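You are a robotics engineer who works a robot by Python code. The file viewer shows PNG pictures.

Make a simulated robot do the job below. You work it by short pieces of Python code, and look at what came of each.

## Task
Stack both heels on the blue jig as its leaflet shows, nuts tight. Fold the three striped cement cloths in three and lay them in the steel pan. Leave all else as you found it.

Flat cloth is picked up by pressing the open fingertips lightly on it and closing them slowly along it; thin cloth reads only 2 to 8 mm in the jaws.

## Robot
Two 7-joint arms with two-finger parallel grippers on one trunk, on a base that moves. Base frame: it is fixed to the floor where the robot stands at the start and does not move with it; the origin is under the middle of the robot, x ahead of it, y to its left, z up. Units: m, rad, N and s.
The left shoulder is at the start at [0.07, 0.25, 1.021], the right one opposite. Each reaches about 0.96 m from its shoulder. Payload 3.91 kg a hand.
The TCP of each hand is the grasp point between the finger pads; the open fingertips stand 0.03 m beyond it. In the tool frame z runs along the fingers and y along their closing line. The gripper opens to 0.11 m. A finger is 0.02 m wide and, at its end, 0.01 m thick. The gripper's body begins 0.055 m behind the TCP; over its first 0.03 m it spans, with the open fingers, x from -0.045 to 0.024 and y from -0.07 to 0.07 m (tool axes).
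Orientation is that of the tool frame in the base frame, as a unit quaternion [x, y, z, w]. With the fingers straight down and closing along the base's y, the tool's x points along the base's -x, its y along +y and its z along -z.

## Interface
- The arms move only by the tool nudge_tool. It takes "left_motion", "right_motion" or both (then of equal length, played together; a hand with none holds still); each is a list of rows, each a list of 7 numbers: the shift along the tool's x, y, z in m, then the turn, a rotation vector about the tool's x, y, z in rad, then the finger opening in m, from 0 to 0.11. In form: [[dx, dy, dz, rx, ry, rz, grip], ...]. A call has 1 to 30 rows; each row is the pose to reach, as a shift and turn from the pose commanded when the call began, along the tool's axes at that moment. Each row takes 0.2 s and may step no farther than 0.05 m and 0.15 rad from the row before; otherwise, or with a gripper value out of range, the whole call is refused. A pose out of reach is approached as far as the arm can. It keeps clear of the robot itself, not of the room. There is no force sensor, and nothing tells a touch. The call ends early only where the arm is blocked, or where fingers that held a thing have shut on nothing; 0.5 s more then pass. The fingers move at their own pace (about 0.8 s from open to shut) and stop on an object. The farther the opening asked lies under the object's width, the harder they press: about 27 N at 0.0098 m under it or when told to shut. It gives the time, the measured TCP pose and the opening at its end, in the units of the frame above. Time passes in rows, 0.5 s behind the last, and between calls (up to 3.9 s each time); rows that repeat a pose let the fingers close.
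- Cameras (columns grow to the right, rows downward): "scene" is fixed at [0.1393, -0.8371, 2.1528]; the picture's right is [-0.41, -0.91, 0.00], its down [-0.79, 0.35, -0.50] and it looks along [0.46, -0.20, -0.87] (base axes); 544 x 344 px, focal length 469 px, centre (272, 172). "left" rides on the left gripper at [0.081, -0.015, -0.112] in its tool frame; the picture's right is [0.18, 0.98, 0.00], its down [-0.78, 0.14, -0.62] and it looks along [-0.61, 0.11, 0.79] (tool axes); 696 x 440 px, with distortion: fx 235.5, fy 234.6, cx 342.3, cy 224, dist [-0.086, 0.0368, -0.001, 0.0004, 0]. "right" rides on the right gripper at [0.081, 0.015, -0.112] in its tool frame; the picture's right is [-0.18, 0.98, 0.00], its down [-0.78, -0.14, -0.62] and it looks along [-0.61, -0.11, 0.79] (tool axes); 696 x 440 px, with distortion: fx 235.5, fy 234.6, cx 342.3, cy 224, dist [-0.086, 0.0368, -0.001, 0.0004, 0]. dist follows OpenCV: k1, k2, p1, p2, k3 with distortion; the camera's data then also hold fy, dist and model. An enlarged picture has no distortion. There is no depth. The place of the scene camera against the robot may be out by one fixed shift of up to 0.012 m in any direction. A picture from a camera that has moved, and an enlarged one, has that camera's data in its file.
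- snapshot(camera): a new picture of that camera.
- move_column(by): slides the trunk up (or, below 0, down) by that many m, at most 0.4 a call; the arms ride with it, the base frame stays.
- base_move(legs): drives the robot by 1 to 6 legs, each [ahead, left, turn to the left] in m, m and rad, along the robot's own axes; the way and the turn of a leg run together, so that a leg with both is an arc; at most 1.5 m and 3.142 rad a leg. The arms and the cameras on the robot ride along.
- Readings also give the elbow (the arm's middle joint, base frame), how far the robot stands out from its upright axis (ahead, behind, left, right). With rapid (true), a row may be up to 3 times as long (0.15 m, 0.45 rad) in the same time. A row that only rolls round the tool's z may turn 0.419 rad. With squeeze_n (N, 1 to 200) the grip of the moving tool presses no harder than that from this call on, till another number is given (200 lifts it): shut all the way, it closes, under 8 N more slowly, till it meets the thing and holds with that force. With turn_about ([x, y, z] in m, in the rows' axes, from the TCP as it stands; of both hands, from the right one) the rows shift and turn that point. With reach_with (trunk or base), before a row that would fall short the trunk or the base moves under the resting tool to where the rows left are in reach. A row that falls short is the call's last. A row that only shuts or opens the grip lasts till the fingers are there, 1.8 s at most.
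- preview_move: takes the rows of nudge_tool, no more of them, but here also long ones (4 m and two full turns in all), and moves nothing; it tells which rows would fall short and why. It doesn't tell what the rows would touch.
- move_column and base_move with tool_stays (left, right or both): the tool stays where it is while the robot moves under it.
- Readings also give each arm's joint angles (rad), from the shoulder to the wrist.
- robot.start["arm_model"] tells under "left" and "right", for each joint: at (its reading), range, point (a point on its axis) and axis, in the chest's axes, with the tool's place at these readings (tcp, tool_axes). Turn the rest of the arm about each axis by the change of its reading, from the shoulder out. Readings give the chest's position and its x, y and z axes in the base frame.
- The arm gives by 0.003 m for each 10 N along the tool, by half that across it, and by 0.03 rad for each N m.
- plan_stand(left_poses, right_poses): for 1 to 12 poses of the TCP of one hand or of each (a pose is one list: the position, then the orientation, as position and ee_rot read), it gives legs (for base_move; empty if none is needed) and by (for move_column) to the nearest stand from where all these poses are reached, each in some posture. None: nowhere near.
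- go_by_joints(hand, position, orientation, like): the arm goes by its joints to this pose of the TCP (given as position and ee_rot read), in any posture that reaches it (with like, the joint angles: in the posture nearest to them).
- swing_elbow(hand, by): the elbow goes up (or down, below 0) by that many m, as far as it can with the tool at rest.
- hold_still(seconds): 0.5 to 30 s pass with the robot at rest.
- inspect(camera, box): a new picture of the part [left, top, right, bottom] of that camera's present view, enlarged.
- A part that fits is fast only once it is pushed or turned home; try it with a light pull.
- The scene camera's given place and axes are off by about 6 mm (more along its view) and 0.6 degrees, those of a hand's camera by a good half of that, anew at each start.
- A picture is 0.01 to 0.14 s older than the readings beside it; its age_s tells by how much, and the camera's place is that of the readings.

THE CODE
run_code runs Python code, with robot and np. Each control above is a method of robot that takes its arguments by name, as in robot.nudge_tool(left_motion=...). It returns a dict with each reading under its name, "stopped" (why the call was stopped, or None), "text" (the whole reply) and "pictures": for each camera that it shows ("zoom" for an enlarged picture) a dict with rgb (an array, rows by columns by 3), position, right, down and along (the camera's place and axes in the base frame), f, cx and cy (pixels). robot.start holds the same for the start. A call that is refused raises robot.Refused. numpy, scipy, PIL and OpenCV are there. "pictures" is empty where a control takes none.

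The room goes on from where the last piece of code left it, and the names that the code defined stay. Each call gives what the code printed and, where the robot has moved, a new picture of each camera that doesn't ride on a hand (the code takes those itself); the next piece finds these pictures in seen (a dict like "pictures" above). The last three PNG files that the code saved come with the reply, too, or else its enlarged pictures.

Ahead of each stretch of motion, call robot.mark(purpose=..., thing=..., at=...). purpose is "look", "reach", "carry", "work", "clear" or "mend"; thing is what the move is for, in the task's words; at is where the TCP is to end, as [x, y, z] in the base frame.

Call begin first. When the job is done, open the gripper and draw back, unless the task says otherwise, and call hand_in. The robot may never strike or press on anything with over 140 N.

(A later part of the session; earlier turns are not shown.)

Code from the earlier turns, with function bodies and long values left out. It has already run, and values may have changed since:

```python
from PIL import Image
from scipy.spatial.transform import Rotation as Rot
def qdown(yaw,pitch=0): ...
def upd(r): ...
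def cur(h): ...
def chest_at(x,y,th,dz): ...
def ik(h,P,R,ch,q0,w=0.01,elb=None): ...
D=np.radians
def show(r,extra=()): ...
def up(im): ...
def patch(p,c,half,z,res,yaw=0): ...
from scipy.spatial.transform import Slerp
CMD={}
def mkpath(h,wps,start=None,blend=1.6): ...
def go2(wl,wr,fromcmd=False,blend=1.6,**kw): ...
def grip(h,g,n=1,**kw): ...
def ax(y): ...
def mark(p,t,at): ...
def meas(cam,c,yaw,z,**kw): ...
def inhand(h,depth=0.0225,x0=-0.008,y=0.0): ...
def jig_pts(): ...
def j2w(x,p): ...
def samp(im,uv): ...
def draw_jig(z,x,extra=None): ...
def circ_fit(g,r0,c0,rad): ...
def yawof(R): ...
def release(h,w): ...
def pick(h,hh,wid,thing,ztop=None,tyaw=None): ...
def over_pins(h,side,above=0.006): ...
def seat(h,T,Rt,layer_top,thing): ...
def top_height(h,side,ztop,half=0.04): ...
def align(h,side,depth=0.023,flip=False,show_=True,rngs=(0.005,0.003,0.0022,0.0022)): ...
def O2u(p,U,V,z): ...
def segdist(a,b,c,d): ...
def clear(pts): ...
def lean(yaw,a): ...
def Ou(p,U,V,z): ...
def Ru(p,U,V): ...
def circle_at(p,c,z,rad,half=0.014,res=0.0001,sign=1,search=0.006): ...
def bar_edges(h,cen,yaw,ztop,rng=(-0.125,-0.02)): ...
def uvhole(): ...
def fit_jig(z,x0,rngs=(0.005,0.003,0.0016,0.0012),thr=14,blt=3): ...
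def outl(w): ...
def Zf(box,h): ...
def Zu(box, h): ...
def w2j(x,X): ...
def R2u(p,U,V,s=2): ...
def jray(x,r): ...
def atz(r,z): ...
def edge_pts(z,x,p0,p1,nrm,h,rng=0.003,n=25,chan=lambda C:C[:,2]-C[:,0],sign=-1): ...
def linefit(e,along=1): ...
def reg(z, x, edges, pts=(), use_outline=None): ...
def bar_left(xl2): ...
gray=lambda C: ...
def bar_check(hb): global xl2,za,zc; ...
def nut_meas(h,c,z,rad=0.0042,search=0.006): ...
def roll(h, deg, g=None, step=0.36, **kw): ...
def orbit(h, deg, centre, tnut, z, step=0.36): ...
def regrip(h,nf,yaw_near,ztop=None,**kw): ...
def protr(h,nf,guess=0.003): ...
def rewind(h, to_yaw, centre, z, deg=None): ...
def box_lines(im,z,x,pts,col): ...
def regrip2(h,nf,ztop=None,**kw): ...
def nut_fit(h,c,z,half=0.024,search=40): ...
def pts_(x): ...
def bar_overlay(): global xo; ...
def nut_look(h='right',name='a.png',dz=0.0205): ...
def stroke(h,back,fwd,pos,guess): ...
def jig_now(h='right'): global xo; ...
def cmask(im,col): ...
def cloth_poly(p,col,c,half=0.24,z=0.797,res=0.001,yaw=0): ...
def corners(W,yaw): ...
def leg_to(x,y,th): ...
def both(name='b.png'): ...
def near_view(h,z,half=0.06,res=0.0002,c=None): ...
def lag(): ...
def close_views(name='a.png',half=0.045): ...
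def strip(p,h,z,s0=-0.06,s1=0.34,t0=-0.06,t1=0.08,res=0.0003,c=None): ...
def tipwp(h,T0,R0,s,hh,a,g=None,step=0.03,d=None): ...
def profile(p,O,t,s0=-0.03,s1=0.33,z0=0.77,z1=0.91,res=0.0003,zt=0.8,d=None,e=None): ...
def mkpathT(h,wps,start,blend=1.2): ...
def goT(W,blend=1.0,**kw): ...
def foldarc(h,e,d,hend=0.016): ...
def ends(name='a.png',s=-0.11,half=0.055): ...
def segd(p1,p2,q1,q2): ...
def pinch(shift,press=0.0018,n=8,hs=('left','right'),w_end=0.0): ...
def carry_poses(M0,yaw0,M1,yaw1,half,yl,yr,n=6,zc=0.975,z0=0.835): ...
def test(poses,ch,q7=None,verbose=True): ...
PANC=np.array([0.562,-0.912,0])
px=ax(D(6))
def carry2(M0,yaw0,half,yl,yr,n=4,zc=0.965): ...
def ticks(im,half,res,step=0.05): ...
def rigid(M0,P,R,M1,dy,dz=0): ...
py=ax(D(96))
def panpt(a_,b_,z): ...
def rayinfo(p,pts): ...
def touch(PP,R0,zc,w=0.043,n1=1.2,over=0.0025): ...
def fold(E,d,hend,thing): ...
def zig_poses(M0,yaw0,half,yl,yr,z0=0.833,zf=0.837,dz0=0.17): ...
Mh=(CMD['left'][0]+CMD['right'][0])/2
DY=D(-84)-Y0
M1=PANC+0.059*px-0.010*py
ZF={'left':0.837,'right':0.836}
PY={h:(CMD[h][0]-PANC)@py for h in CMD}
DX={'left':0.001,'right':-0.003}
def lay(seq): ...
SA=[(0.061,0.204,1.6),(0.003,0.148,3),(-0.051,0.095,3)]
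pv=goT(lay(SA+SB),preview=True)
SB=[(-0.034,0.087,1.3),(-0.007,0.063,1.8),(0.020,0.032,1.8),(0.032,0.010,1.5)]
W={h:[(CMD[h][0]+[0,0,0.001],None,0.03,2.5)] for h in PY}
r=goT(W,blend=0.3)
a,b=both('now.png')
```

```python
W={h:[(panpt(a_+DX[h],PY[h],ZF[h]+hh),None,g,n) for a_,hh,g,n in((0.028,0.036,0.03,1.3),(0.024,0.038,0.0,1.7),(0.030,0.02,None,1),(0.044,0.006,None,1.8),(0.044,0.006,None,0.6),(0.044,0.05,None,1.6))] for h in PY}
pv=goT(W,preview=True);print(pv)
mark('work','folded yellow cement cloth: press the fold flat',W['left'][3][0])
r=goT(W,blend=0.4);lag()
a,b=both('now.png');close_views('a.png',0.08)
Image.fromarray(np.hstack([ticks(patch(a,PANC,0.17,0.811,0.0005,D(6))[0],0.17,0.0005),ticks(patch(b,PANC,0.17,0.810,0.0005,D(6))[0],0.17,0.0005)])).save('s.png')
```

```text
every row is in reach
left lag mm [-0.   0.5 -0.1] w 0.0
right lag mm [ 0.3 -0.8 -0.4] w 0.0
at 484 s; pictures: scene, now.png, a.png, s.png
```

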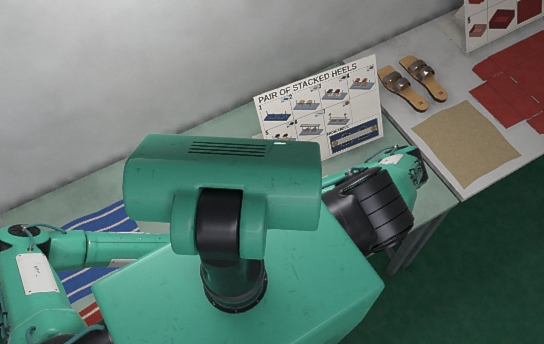

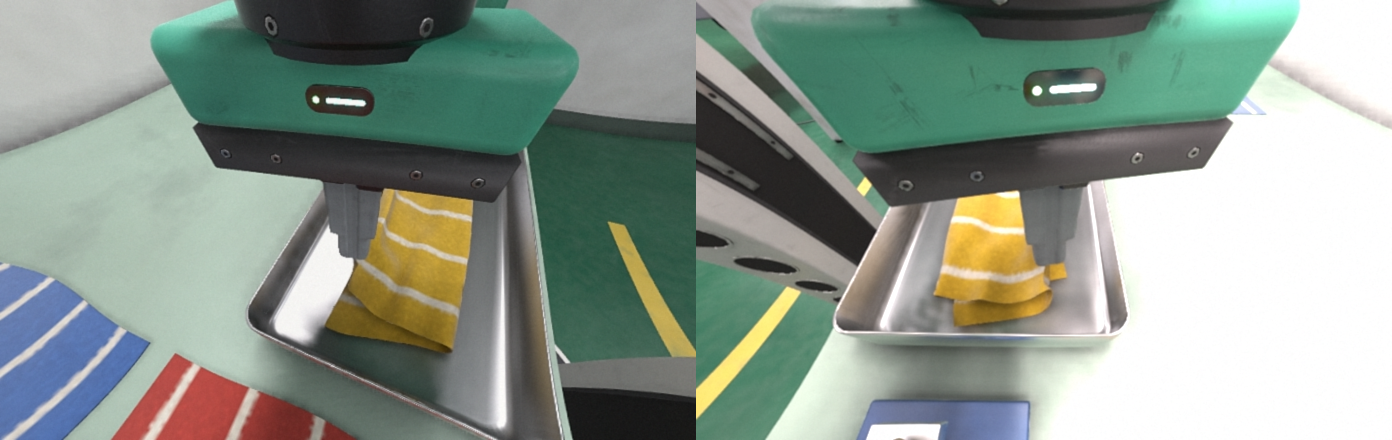

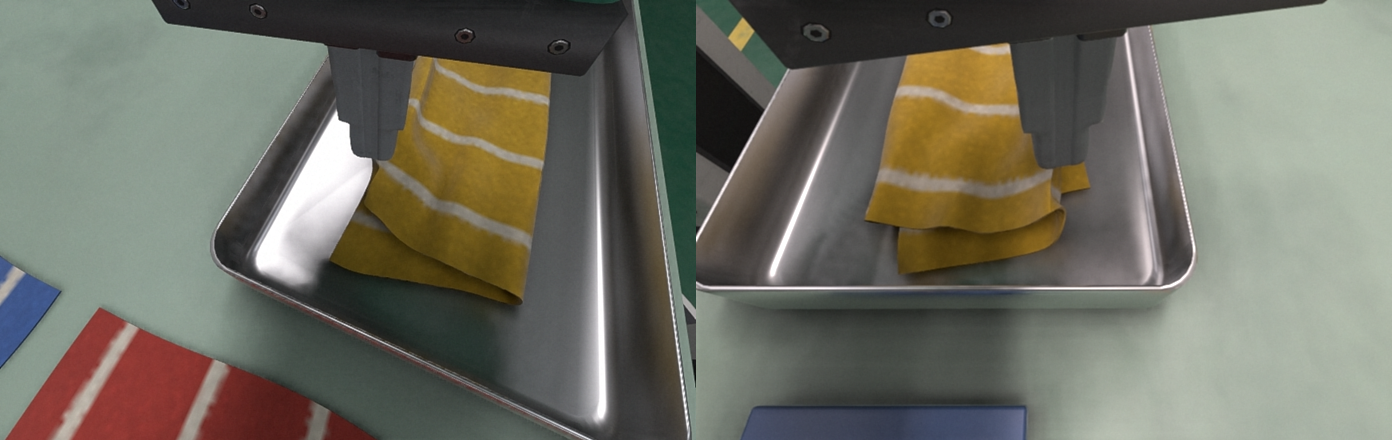

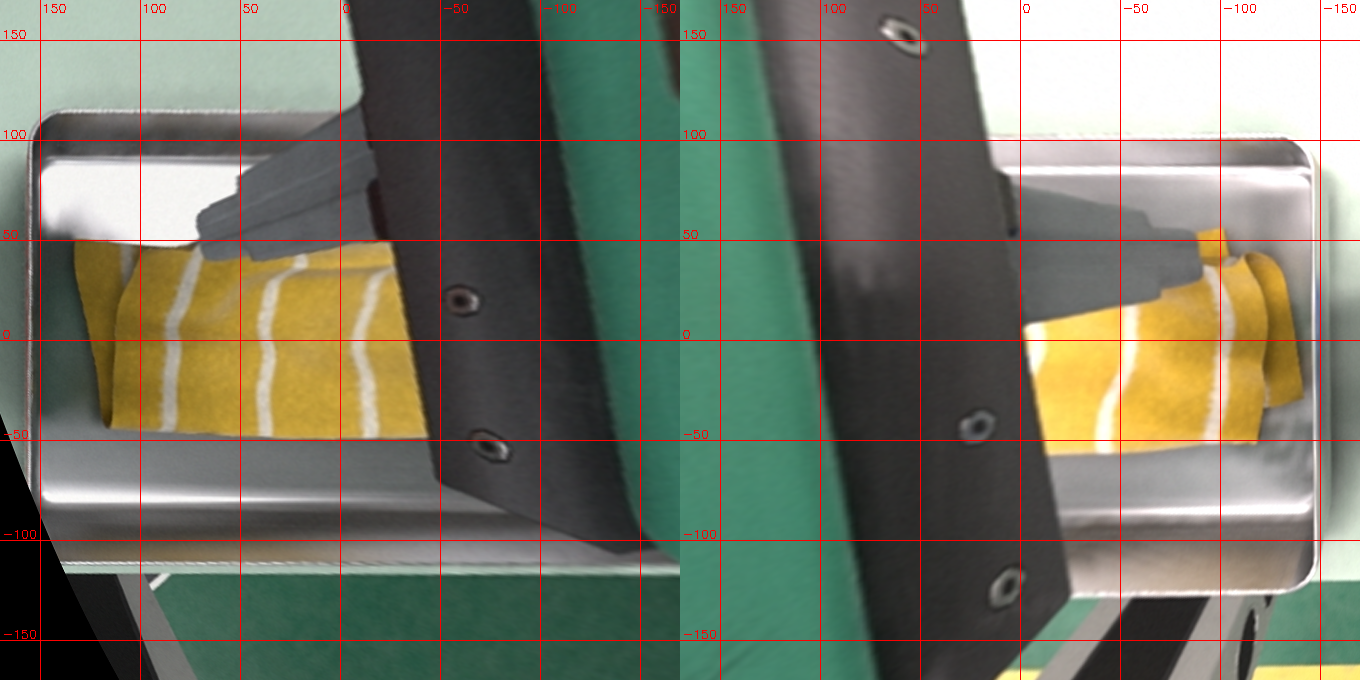

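```python
CLs={'red':dict(BL=(0.642,-0.380),BR=(0.685,-0.703),FL=(0.393,-0.405),FR=(0.438,-0.732)),'blue':dict(BL=(0.922,-0.354),BR=(0.959,-0.677),FR=(0.711,-0.698),FL=(0.673,-0.375))}
def pinch_line(c,f):
    c={k:np.r_[p,0] for k,p in c.items()};n_=c['FL']+(c['FR']-c['FL'])*f;f_=c['BL']+(c['BR']-c['BL'])*f;d=f_-n_;return (n_+f_)/2+[0.005,-0.002,0],np.arctan2(d[1],d[0])
def seq_poses(M0,yaw0,B,z1,z2,sk=D(8),tilt=15,c=0.0,half=0.1):
    yaw1=D(-84);M1=PANC+(c+B*0.056)*px;dz=z2-z1
    S=[(M0,yaw0,0.833,0,z1,0),(M0+(M1-M0)*0.1,yaw0,0.833+max(dz,0.12),0,z2,0.5)]+[(M0+(M1-M0)*t,yaw0+(yaw1-yaw0)*t,1.10,0,z2,1) for t in(0.35,0.7,1)]
    S+=[(PANC+(c+B*a_)*px,yaw1,0.845+hh,tl*B,z2,1) for a_,hh,tl in((0.0,0.148,0),(-0.055,0.097,0),(0.035,0.018,tilt))]
    out=[]
    for M,y,z,tl,cz,k in S:
        Q=Rot.from_rotvec(-D(tl)*np.cross(px,[0,0,1]));o={'cz':cz}
        for h,sgn,yy in(('left',-1,k*sk),('right',1,-np.pi+k*sk)):
            R=Q*qdown(y+yy);o[h]=(np.r_[M[:2],z-0.03]+sgn*half*ax(y)-R.apply([0,0,0.03]),R)
        out.append(o)
    return out
def evalst(S,poses,verbose=False):
    q={'left':np.array([1.1,0.3,-1.8,1.7,-2,1.3,-1.6]),'right':np.array([1.,0.1,-1.4,1.1,-2.1,1.4,1.])};E=0;M=[];dm=1
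    for p in poses:
        ch=chest_at(S[0]+0.004,S[1],D(S[2]),p['cz']-1.0205);pp={};s=''
        for h in q:
            q[h],e,pts,m=ik(h,*p[h],ch,q[h]);pp[h]=pts;E=max(E,e);M.append(m);s+=' %s %s e%.3f elb%s'%(h[0],q[h].round(2),e,np.round(pts[3],2))
        d=segd(pp['left'][3],pp['left'][5],pp['right'][3],pp['right'][5]);dm=min(dm,d)
        if verbose: print(s,'d%.3f'%d)
    return round(E,3),np.round(np.array(M).reshape(-1,2).min(1),2),round(dm,3)
for S in((0.22,-0.68,0),(0.25,-0.70,8),(0.27,-0.71,15),(0.18,-0.66,5),(0.20,-0.72,10)):
    print(S,'leg %.3f'%np.hypot(S[0]-0.43,S[1]+0.38))
    print('  red  L',evalst(S,seq_poses(*pinch_line(CLs['red'],1/3),1,1.48,1.48)))
    print('  red  R',evalst(S,seq_poses(*pinch_line(CLs['red'],2/3),-1,1.48,1.48)))
    print('  blue L',evalst(S,seq_poses(*pinch_line(CLs['blue'],1/3),1,1.25,1.48)))
    print('  blue R',evalst(S,seq_poses(*pinch_line(CLs['blue'],2/3),-1,1.25,1.48)))
```

```text
(0.22, -0.68, 0) leg 0.366
  red  L (np.float64(0.008), array([0.12, 0.24, 0.1 , 0.37, 0.33, 0.36, 0.31, 0.02]), np.float64(0.186))
  red  R (np.float64(0.0), array([0.22, 0.32, 0.2 , 0.18, 0.08, 0.35, 0.24, 0.02]), np.float64(0.185))
  blue L (np.float64(0.036), array([0.02, 0.02, 0.47, 0.55, 0.33, 0.33, 0.28, 0.02]), np.float64(0.133))
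  blue R (np.float64(0.0), array([0.11, 0.33, 0.39, 0.39, 0.08, 0.31, 0.28, 0.02]), np.float64(0.117))
(0.25, -0.7, 8) leg 0.367
  red  L (np.float64(0.009), array([0.11, 0.22, 0.09, 0.22, 0.17, 0.27, 0.23, 0.02]), np.float64(0.195))
  red  R (np.float64(0.019), array([0.21, 0.3 , 0.18, 0.04, 0.02, 0.27, 0.22, 0.02]), np.float64(0.189))
  blue L (np.float64(0.009), array([0.04, 0.28, 0.38, 0.41, 0.17, 0.24, 0.2 , 0.02]), np.float64(0.14))
  blue R (np.float64(0.019), array([0.41, 0.53, 0.39, 0.23, 0.02, 0.23, 0.24, 0.02]), np.float64(0.153))
(0.27, -0.71, 15) leg 0.367
  red  L (np.float64(0.011), array([0.13, 0.23, 0.1 , 0.11, 0.07, 0.2 , 0.04, 0.02]), np.float64(0.198))
  red  R (np.float64(0.041), array([0.21, 0.29, 0.17, 0.02, 0.02, 0.02, 0.04, 0.02]), np.float64(0.189))
  blue L (np.float64(0.011), array([0.31, 0.47, 0.38, 0.31, 0.07, 0.16, 0.03, 0.02]), np.float64(0.168))
  blue R (np.float64(0.041), array([0.53, 0.51, 0.41, 0.11, 0.02, 0.02, 0.04, 0.02]), np.float64(0.171))
(0.18, -0.66, 5) leg 0.375
  red  L (np.float64(0.027), array([0.26, 0.38, 0.26, 0.42, 0.16, 0.23, 0.2 , 0.02]), np.float64(0.185))
  red  R (np.float64(0.0), array([0.35, 0.44, 0.34, 0.22, 0.15, 0.23, 0.06, 0.02]), np.float64(0.184))
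  blue L (np.float64(0.027), array([0.02, 0.07, 0.6 , 0.55, 0.18, 0.22, 0.18, 0.02]), np.float64(0.117))
  blue R (np.float64(0.0), array([0.21, 0.44, 0.43, 0.44, 0.15, 0.21, 0.08, 0.02]), np.float64(0.106))
(0.2, -0.72, 10) leg 0.410
  red  L (np.float64(0.023), array([0.2 , 0.35, 0.18, 0.33, 0.17, 0.25, 0.26, 0.02]), np.float64(0.189))
  red  R (np.float64(0.004), array([0.31, 0.4 , 0.24, 0.13, 0.02, 0.26, 0.07, 0.02]), np.float64(0.19))
  blue L (np.float64(0.026), array([0.02, 0.12, 0.59, 0.54, 0.18, 0.26, 0.25, 0.02]), np.float64(0.128))
  blue R (np.float64(0.004), array([0.28, 0.47, 0.41, 0.34, 0.02, 0.27, 0.09, 0.02]), np.float64(0.129))
at 484 s; pictures: none, as the robot has not moved
```

```python
Rt={'left':qdown(D(6)),'right':qdown(D(-174))};PYp={'left':0.064,'right':-0.076}
W={}
for h in PY:
    mid=Slerp([0,1],Rot.from_quat([CMD[h][1].as_quat(),Rt[h].as_quat()]))(0.5)
    W[h]=[(panpt(0.036+DX[h],(PY[h]+PYp[h])/2,ZF[h]+0.058),mid,0.02,5.2),(panpt(0.029+DX[h],PYp[h],ZF[h]+0.045),Rt[h],0.055,5.2),(panpt(0.030+DX[h],PYp[h],ZF[h]+0.022),None,None,1.2),(panpt(0.039+DX[h],PYp[h],ZF[h]+0.010),None,None,1),(panpt(0.044+DX[h],PYp[h],ZF[h]+0.002),None,None,1.5)]
pv=goT(W,preview=True);print(pv)
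if 'every row' in pv:
    mark('work','folded yellow cement cloth: press the fold flat',W['left'][-1][0])
    r=goT(W,blend=0.6);lag();show(r)
    a,b=both('now.png');close_views('a.png',0.07)
```

```text
every row is in reach
left lag mm [-1.2 -0.3  1.4] w 0.0546
right lag mm [-0.1 -0.5  0. ] w 0.055
t 487.8 stopped None
left [ 0.5989 -0.8439  0.8404] ypr [6.  0.3 0. ] w 0.0546 q [ 0.77  0.23 -1.9   1.53 -2.41  1.16 -1.54] elb [ 0.56 -0.51  1.2 ]
right [ 0.6106 -0.9838  0.838 ] ypr [-174.3   -0.     0.2] w 0.055 q [ 0.66  0.62 -1.77  1.74 -2.53  1.1   1.48] elb [ 0.6  -1.3   1.21]
base [0.2643, -0.8804, 0.137] chest [0.2704, -0.8773, 1.4821]
at 488 s; pictures: scene, now.png, a.png
```

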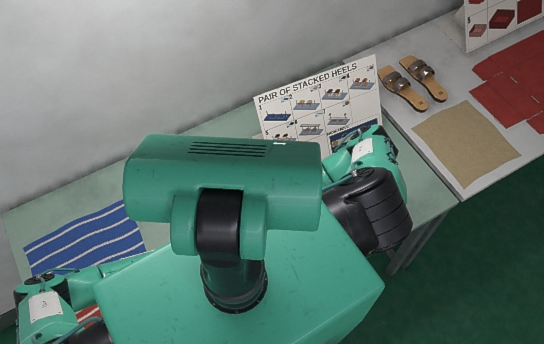

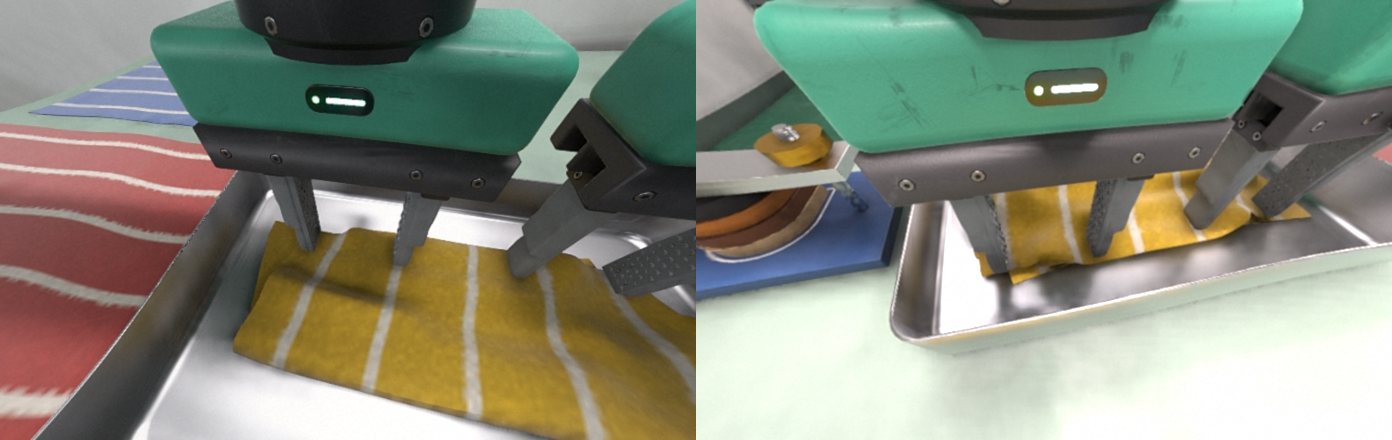

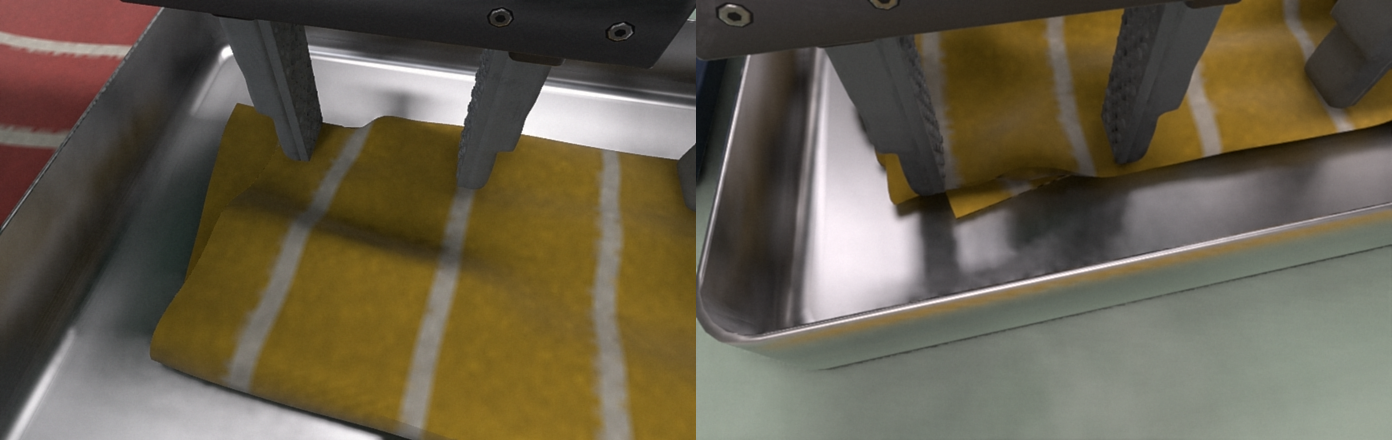

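```python
mark('clear','yellow cloth',[0.58,-0.83,0.98])
W={'left':[(np.array([0.598,-0.840,0.885]),None,None,1.5),(np.array([0.575,-0.825,0.98]),None,0.043,3)],
   'right':[(np.array([0.609,-0.985,0.885]),None,None,1.5),(np.array([0.595,-1.00,0.98]),None,0.043,3)]}
print(goT(W,preview=True))
r=goT(W);show(r)
a,b=both('b.png')
ims=[]
for p in (a,b):
    im,w=patch(p,PANC,0.2,0.81,0.0006,D(6));ims.append(ticks(im,0.2,0.0006))
Image.fromarray(up(np.hstack(ims))).save('a.png')
```

```text
every row is in reach
t 489.7 stopped None
left [ 0.5752 -0.8246  0.9798] ypr [ 5.8  0.2 -0.2] w 0.0449 q [ 0.9   0.36 -1.83  1.97 -2.35  1.42 -1.41] elb [ 0.58 -0.46  1.24]
right [ 0.5953 -1.0005  0.9802] ypr [-174.2    0.1    0. ] w 0.0449 q [ 0.79  0.79 -1.73  2.16 -2.46  1.34  1.56] elb [ 0.61 -1.36  1.27]
base [0.2643, -0.8804, 0.137] chest [0.2713, -0.8772, 1.4815]
at 490 s; pictures: scene, b.png, a.png
```

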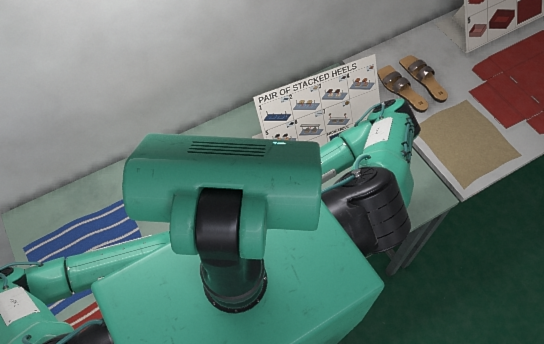

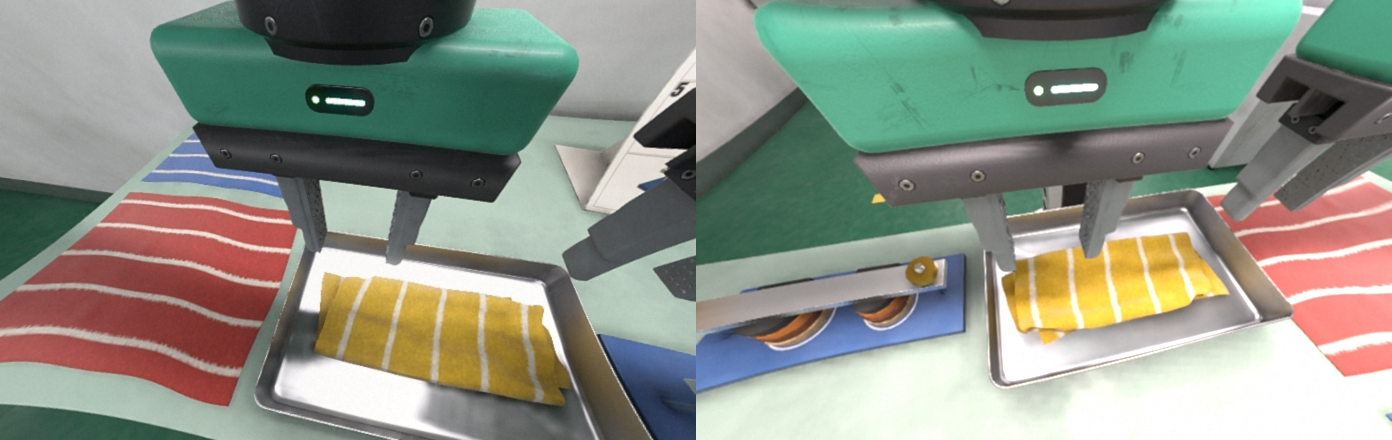

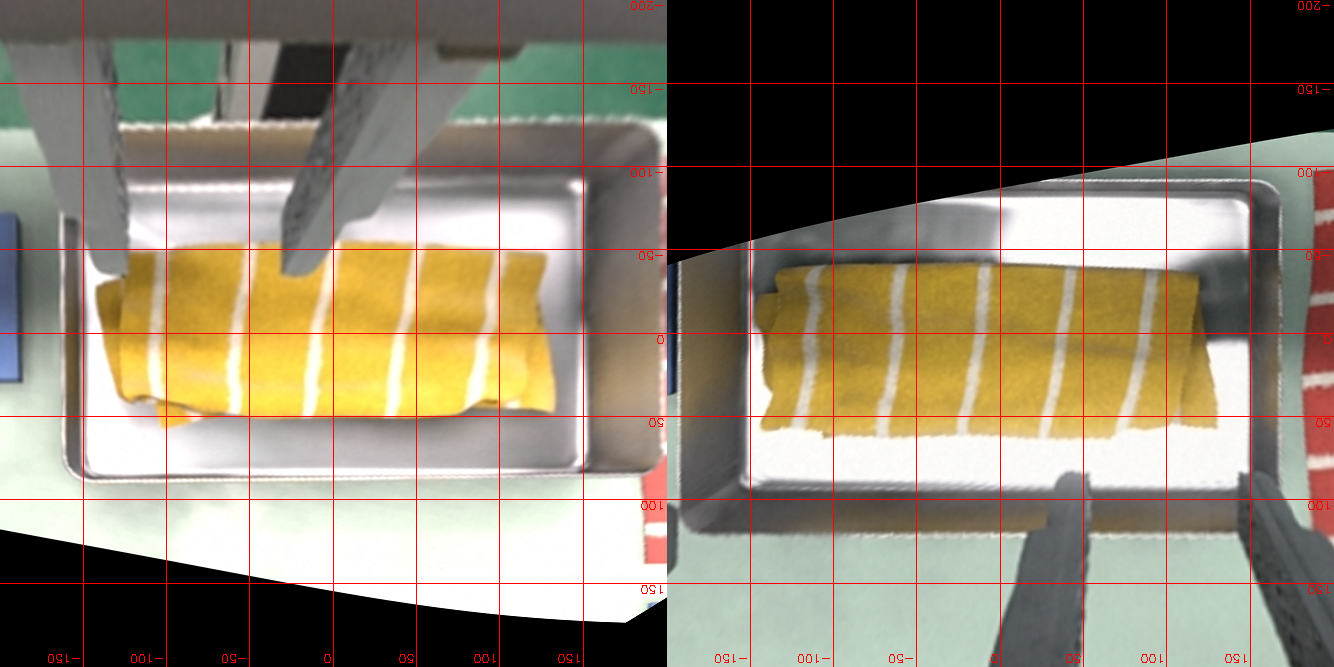

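```python
print(CLs)
for S in [(0.22,-0.68,0),(0.24,-0.695,5),(0.25,-0.70,10),(0.27,-0.71,15),(0.23,-0.68,8),(0.21,-0.67,5)]:
    print('S',S,'leg d %.3f'%np.hypot(S[0]-0.43,S[1]+0.38))
    for c,f,B,zs in(('red',0.31,1,(1.48,1.4)),('blue',0.31,1,(1.25,1.15)),('blue',0.69,-1,(1.25,))):
        M0,y0=pinch_line(CLs[c],f)
        for z1 in zs:
            print('  ',c,B,z1,evalst(S,seq_poses(M0,y0,B,z1,1.48,tilt=0)))
```

```text
{'red': {'BL': (0.642, -0.38), 'BR': (0.685, -0.703), 'FL': (0.393, -0.405), 'FR': (0.438, -0.732)}, 'blue': {'BL': (0.922, -0.354), 'BR': (0.959, -0.677), 'FR': (0.711, -0.698), 'FL': (0.673, -0.375)}}
S (0.22, -0.68, 0) leg d 0.366
   red 1 1.48 (np.float64(0.0), array([0.11, 0.23, 0.1 , 0.36, 0.33, 0.36, 0.31, 0.2 ]), np.float64(0.186))
   red 1 1.4 (np.float64(0.0), array([0.15, 0.23, 0.1 , 0.36, 0.33, 0.35, 0.3 , 0.2 ]), np.float64(0.191))
   blue 1 1.25 (np.float64(0.039), array([0.02, 0.02, 0.46, 0.55, 0.33, 0.33, 0.28, 0.23]), np.float64(0.135))
   blue 1 1.15 (np.float64(0.025), array([0.02, 0.08, 0.46, 0.55, 0.33, 0.33, 0.28, 0.23]), np.float64(0.14))
   blue -1 1.25 (np.float64(0.0), array([0.14, 0.35, 0.39, 0.39, 0.08, 0.31, 0.28, 0.25]), np.float64(0.118))
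S (0.24, -0.695, 5) leg d 0.368
   red 1 1.48 (np.float64(0.0), array([0.11, 0.22, 0.08, 0.27, 0.23, 0.31, 0.27, 0.19]), np.float64(0.192))
   red 1 1.4 (np.float64(0.0), array([0.15, 0.22, 0.08, 0.27, 0.23, 0.31, 0.26, 0.2 ]), np.float64(0.194))
   blue 1 1.25 (np.float64(0.016), array([0.02, 0.16, 0.46, 0.5 , 0.23, 0.28, 0.23, 0.23]), np.float64(0.142))
   blue 1 1.15 (np.float64(0.001), array([0.02, 0.24, 0.46, 0.5 , 0.23, 0.28, 0.24, 0.22]), np.float64(0.142))
   blue -1 1.25 (np.float64(0.007), array([0.33, 0.49, 0.39, 0.28, 0.02, 0.26, 0.27, 0.21]), np.float64(0.143))
S (0.25, -0.7, 10) leg d 0.367
   red 1 1.48 (np.float64(0.0), array([0.13, 0.24, 0.1 , 0.2 , 0.16, 0.25, 0.2 , 0.15]), np.float64(0.196))
   red 1 1.4 (np.float64(0.0), array([0.17, 0.24, 0.1 , 0.2 , 0.16, 0.24, 0.2 , 0.16]), np.float64(0.197))
   blue 1 1.25 (np.float64(0.0), array([0.09, 0.32, 0.38, 0.41, 0.16, 0.22, 0.18, 0.18]), np.float64(0.146))
   blue 1 1.15 (np.float64(0.0), array([0.2 , 0.37, 0.38, 0.41, 0.16, 0.22, 0.18, 0.18]), np.float64(0.159))
   blue -1 1.25 (np.float64(0.023), array([0.49, 0.53, 0.4 , 0.21, 0.02, 0.2 , 0.21, 0.16]), np.float64(0.157))
S (0.27, -0.71, 15) leg d 0.367
   red 1 1.48 (np.float64(0.0), array([0.13, 0.23, 0.1 , 0.11, 0.07, 0.2 , 0.04, 0.14]), np.float64(0.198))
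   red 1 1.4 (np.float64(0.0), array([0.17, 0.23, 0.1 , 0.11, 0.07, 0.19, 0.04, 0.15]), np.float64(0.198))
   blue 1 1.25 (np.float64(0.0), array([0.29, 0.45, 0.38, 0.31, 0.07, 0.16, 0.03, 0.14]), np.float64(0.167))
   blue 1 1.15 (np.float64(0.0), array([0.35, 0.38, 0.38, 0.31, 0.07, 0.17, 0.03, 0.14]), np.float64(0.174))
   blue -1 1.25 (np.float64(0.041), array([0.53, 0.51, 0.41, 0.11, 0.02, 0.02, 0.04, 0.02]), np.float64(0.17))
S (0.23, -0.68, 8) leg d 0.361
   red 1 1.48 (np.float64(0.0), array([0.16, 0.28, 0.15, 0.26, 0.23, 0.23, 0.2 , 0.11]), np.float64(0.193))
   red 1 1.4 (np.float64(0.0), array([0.21, 0.28, 0.15, 0.26, 0.23, 0.23, 0.19, 0.12]), np.float64(0.196))
   blue 1 1.25 (np.float64(0.002), array([0.02, 0.29, 0.54, 0.48, 0.23, 0.2 , 0.16, 0.15]), np.float64(0.132))
   blue 1 1.15 (np.float64(0.0), array([0.15, 0.34, 0.39, 0.44, 0.23, 0.21, 0.17, 0.14]), np.float64(0.147))
   blue -1 1.25 (np.float64(0.003), array([0.45, 0.54, 0.42, 0.27, 0.02, 0.19, 0.19, 0.14]), np.float64(0.146))
S (0.21, -0.67, 5) leg d 0.364
   red 1 1.48 (np.float64(0.0), array([0.18, 0.3 , 0.18, 0.34, 0.24, 0.25, 0.22, 0.1 ]), np.float64(0.189))
   red 1 1.4 (np.float64(0.0), array([0.23, 0.3 , 0.18, 0.34, 0.24, 0.25, 0.21, 0.1 ]), np.float64(0.193))
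   blue 1 1.25 (np.float64(0.019), array([0.02, 0.17, 0.57, 0.58, 0.26, 0.23, 0.19, 0.12]), np.float64(0.129))
   blue 1 1.15 (np.float64(0.003), array([0.02, 0.26, 0.57, 0.58, 0.26, 0.24, 0.19, 0.12]), np.float64(0.128))
   blue -1 1.25 (np.float64(0.0), array([0.33, 0.5 , 0.42, 0.36, 0.08, 0.22, 0.17, 0.16]), np.float64(0.129))
at 490 s; pictures: none, as the robot has not moved
```

```python
S=(0.245,-0.697,9)
for c,z1 in(('red',1.48),('blue',1.18)):
    M0,y0=pinch_line(CLs[c],0.31);print(M0,np.degrees(y0),evalst(S,seq_poses(M0,y0,1,z1,1.48,tilt=0)))
mark('reach','red cement cloth',[0.555,-0.64,0.98])
r=upd(robot.base_move(legs=[leg_to(S[0],S[1],D(S[2]))]));show(r)
for h in CMD: CMD[h]=cur(h)
a,b=both('b.png')
ims=[]
for p in (a,b):
    im,w=patch(p,np.array([0.54,-0.555]),0.22,0.797,0.00066,D(6));ims.append(ticks(im,0.22,0.00066))
Image.fromarray(np.hstack(ims)).save('a.png')
```

```text
[ 0.5361 -0.4952  0.    ] 6.030619302472559 (np.float64(0.0), array([0.13, 0.24, 0.11, 0.22, 0.18, 0.25, 0.22, 0.15]), np.float64(0.195))
[ 0.8141 -0.4666  0.    ] 4.826746943315767 (np.float64(0.0), array([0.14, 0.33, 0.38, 0.43, 0.18, 0.23, 0.19, 0.18]), np.float64(0.151))
t 491.8 stopped None
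left [ 0.5538 -0.629   0.9798] ypr [ 7.1  0.2 -0.2] w 0.0449 q [ 0.9   0.36 -1.83  1.97 -2.35  1.42 -1.41] elb [ 0.55 -0.27  1.24]
right [ 0.5778 -0.8047  0.9803] ypr [-173.1    0.1    0.1] w 0.0449 q [ 0.79  0.79 -1.73  2.16 -2.46  1.34  1.56] elb [ 0.6  -1.16  1.27]
base [0.2469, -0.6844, 0.157] chest [0.2512, -0.6878, 1.4813]
at 492 s; pictures: scene, b.png, a.png
```

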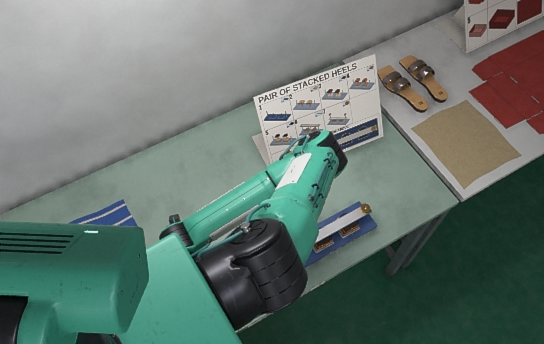

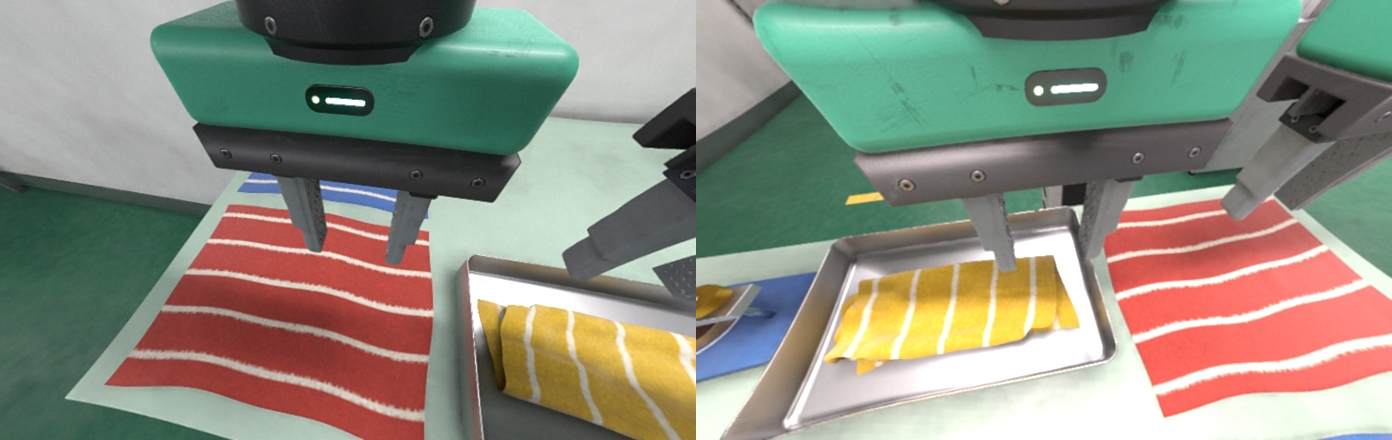

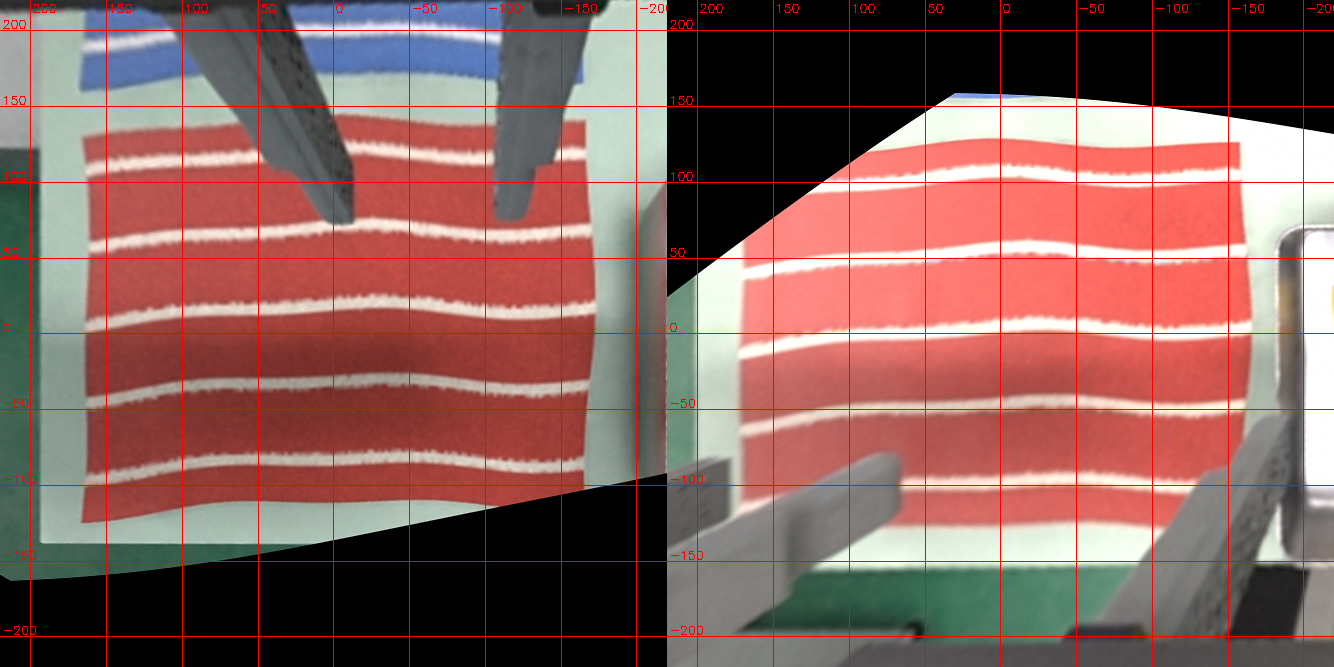

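```python
CY=D(6);u=ax(CY);v=ax(CY+np.pi/2);C0=np.array([0.54,-0.555,0])
PL=C0-0.094*u+0.061*v;PR=C0+0.104*u+0.066*v
print(PL,PR)
R0={'left':qdown(CY),'right':qdown(CY-np.pi)}
mark('reach','red cement cloth',[*PL[:2],0.833])
W={'left':[(np.array([0.47,-0.56,0.94]),R0['left'],0.043,4),(PL+[0,0,0.875],None,None,5)],
   'right':[(np.array([0.645,-0.66,0.95]),R0['right'],0.043,4),(PR+[0,0,0.875],None,None,5)]}
pv=goT(W,preview=True);print(pv)
if 'every row' in str(pv):
    r=goT(W);show(r)
    a,b=both('b.png')
    ims=[]
    for p,h in ((a,'left'),(b,'right')):
        im,w=patch(p,cur(h)[0],0.13,0.800,0.0004,CY);ims.append(ticks(im,0.13,0.0004,0.02))
    Image.fromarray(np.hstack(ims)).save('a.png')
```

```text
[ 0.4401 -0.5042  0.    ] [ 0.6365 -0.4785  0.    ]
every row is in reach
t 494.8 stopped None
left [ 0.4404 -0.5052  0.8755] ypr [ 6.2 -0.3 -0.1] w 0.0449 q [ 0.73  0.65 -2.05  2.   -2.72  1.17 -1.39] elb [ 0.45 -0.17  1.23]
right [ 0.6361 -0.4781  0.8754] ypr [-173.9    0.2    0. ] w 0.0449 q [ 0.75 -0.09 -1.66  1.14 -2.35  1.27  1.45] elb [ 0.61 -0.83  1.19]
base [0.2469, -0.6846, 0.157] chest [0.2509, -0.6867, 1.4812]
at 495 s; pictures: scene, b.png, a.png
```

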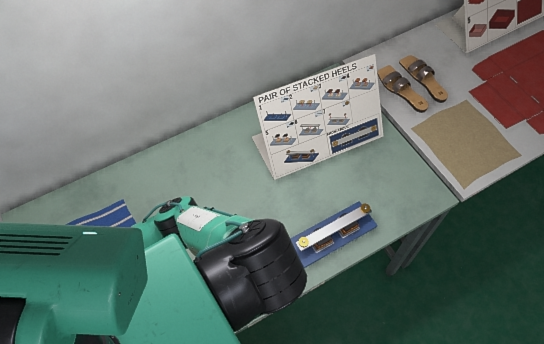

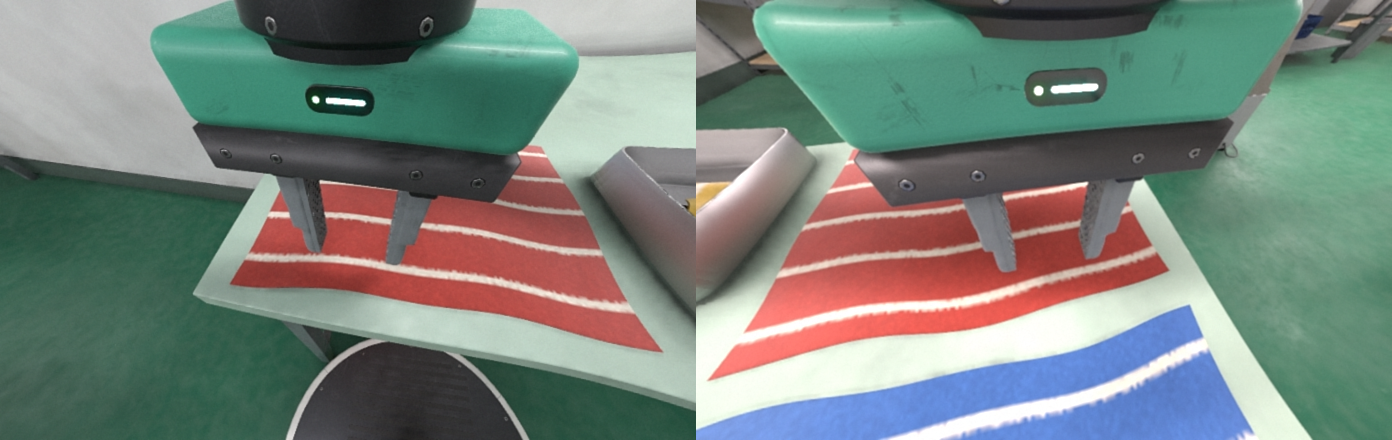

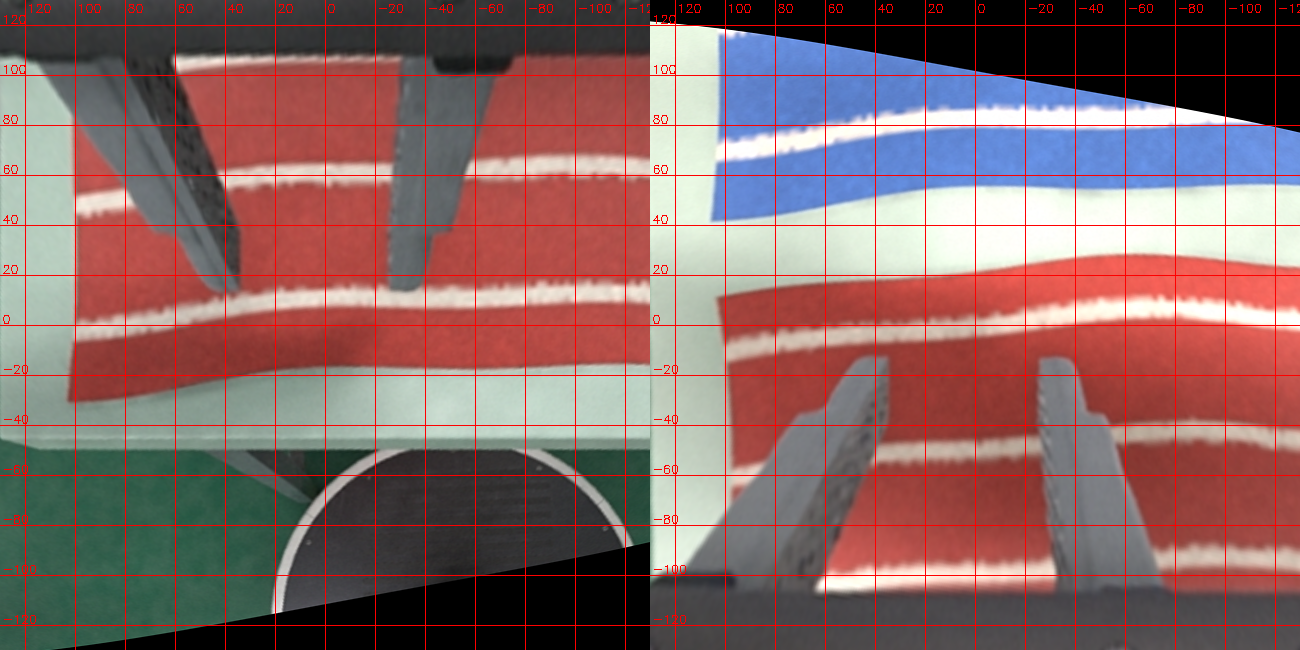

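```python
PP={'left':cur('left')[0]+0.004*u-0.003*v,'right':cur('right')[0]-0.001*u-0.003*v}
R0={'left':qdown(CY),'right':qdown(CY-np.pi)}
print(touch(PP,R0,{'left':0.833,'right':0.829},over=0.002))
print(cur('left')[0],cur('right')[0])
close_views('a.png',0.05)
```

```text
left lag mm [ 0.  -2.3  2.7] w 0.041
right lag mm [-1.   1.3  5.2] w 0.0417
{'left': np.float64(0.0027000000000000357), 'right': np.float64(0.0052000000000000934)}
[ 0.4447 -0.5101  0.8337] [ 0.6344 -0.4799  0.8322]
at 496 s; pictures: scene, a.png
```

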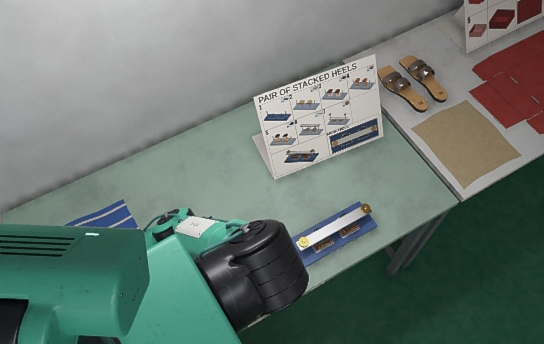

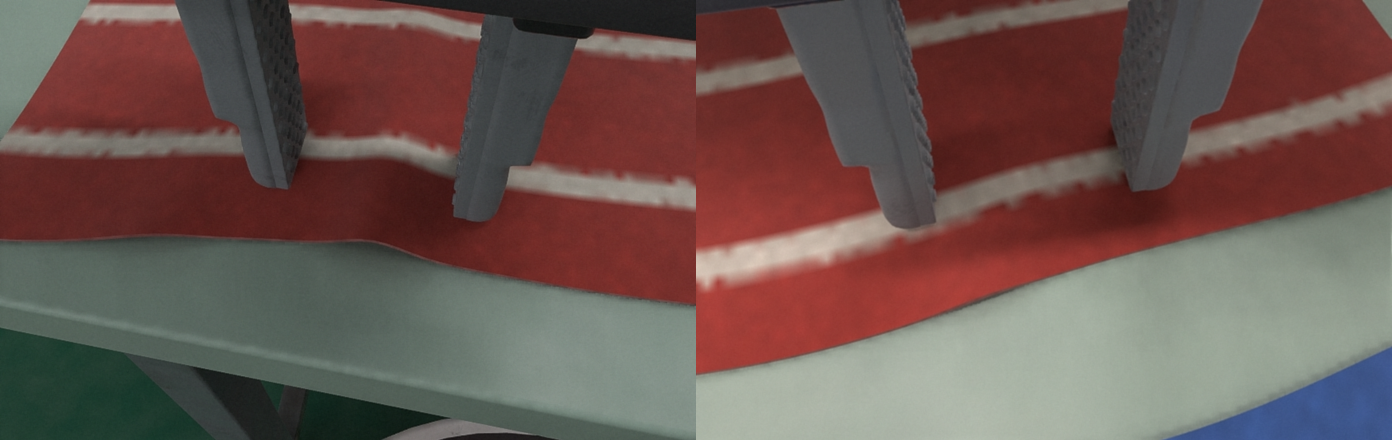

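```python
mark('reach','red cement cloth',cur('left')[0])
pinch(0*v,n=6)
close_views('a.png',0.05)
a,b=both('b.png')
```

```text
left lag mm [ 0.7 -1.9  2. ] w 0.0023
right lag mm [-0.7  1.   2. ] w 0.0023
at 504 s; pictures: scene, a.png, b.png
```

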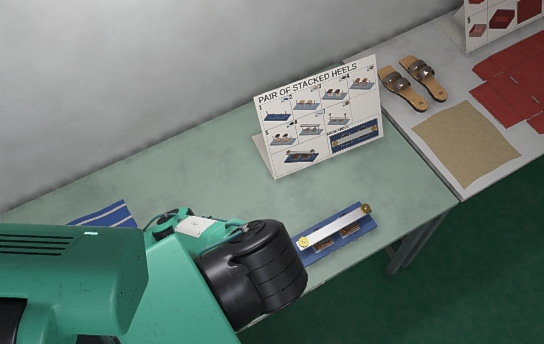

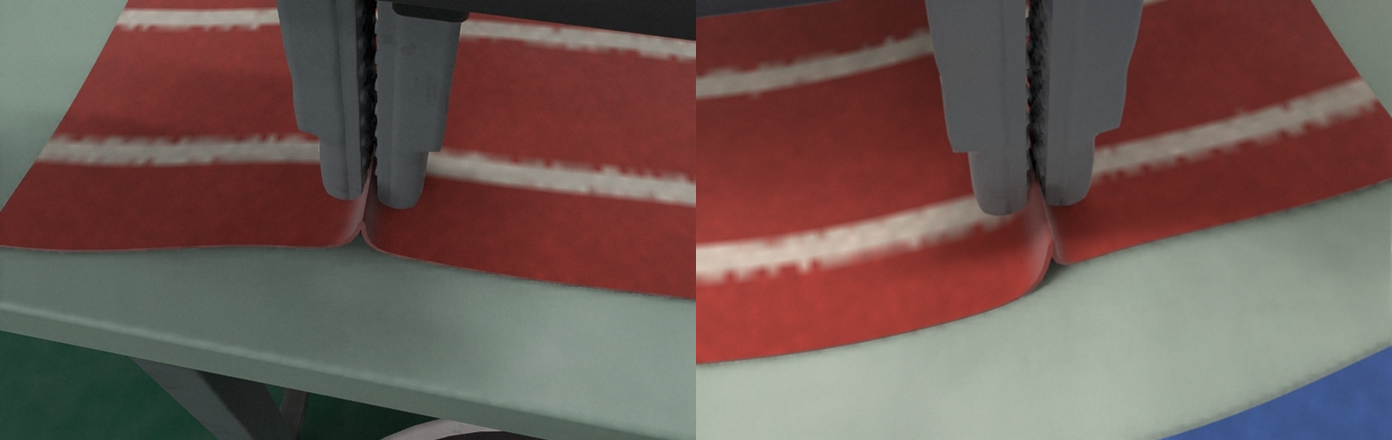

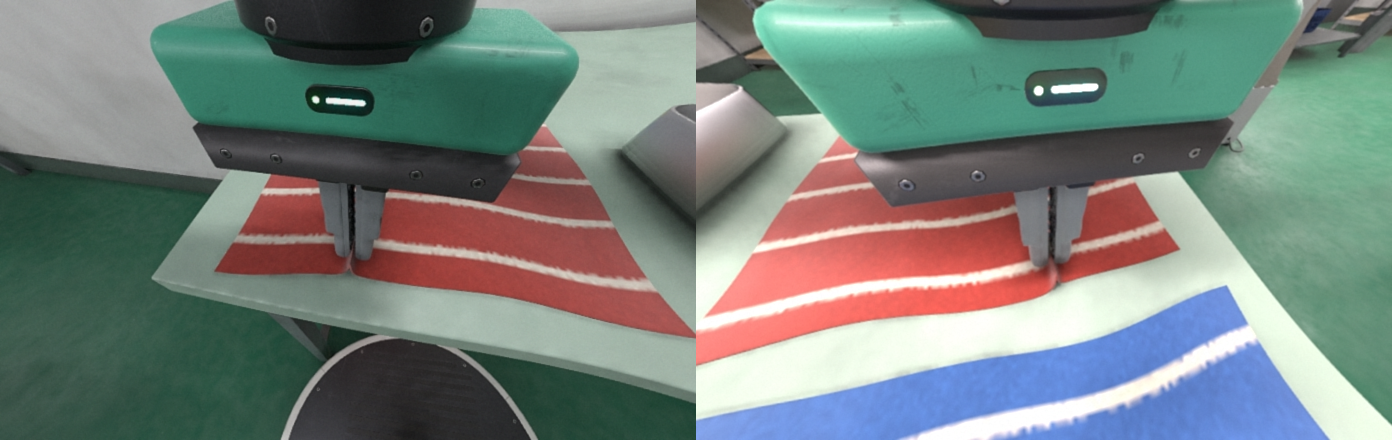

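```python
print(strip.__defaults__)
Image.fromarray(np.vstack([strip(a,'left',0.800,s0=-0.25,s1=0.11,t0=-0.05,t1=0.06),strip(b,'right',0.800,s0=-0.25,s1=0.11,t0=-0.06,t1=0.05)])).save('a.png')
def carry_plan(M1,z1,z2,sk=D(8),spread=0.004,yaw1=D(-84)):
    PLc,PRc=CMD['left'][0],CMD['right'][0];M0=(PLc+PRc)/2;d=PRc-PLc;y0=np.arctan2(d[1],d[0]);dy=yaw1-y0;W={}
    for h,sg in(('left',-1),('right',1)):
        P,R=CMD[h];P=P+sg*spread*ax(y0);wp=[]
        for t,z,k,n in z1:
            P_,R_=rigid(M0,P,R,M0+(M1-M0)*t[0],dy*t[1]);P_[2]=z
            wp.append((P_,Rot.from_euler('z',k*sk)*R_,None,n))
        W[h]=wp
    return W
M1=panpt(0.06,-0.003,0)
Wc=carry_plan(M1,[((0.04,0),0.90,0.0,3),((0.16,0.05),1.06,0.3,6),((0.4,0.33),1.11,1,5),((0.72,0.7),1.11,1,6),((1,1),1.095,1,6)],None)
for h in Wc:
    for w_ in Wc[h]: print(h,w_[0].round(3),np.degrees(yawof(w_[1])).round(1))
print(goT(Wc,preview=True))
```

```text
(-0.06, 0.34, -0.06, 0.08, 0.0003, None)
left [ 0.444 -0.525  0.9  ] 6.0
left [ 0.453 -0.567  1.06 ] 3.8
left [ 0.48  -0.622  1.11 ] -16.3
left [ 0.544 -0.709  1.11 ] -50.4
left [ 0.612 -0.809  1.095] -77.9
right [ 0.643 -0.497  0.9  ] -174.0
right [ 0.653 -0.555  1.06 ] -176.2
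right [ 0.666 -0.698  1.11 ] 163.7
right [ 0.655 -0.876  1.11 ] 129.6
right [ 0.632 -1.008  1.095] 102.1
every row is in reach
at 504 s; pictures: scene, a.png
```

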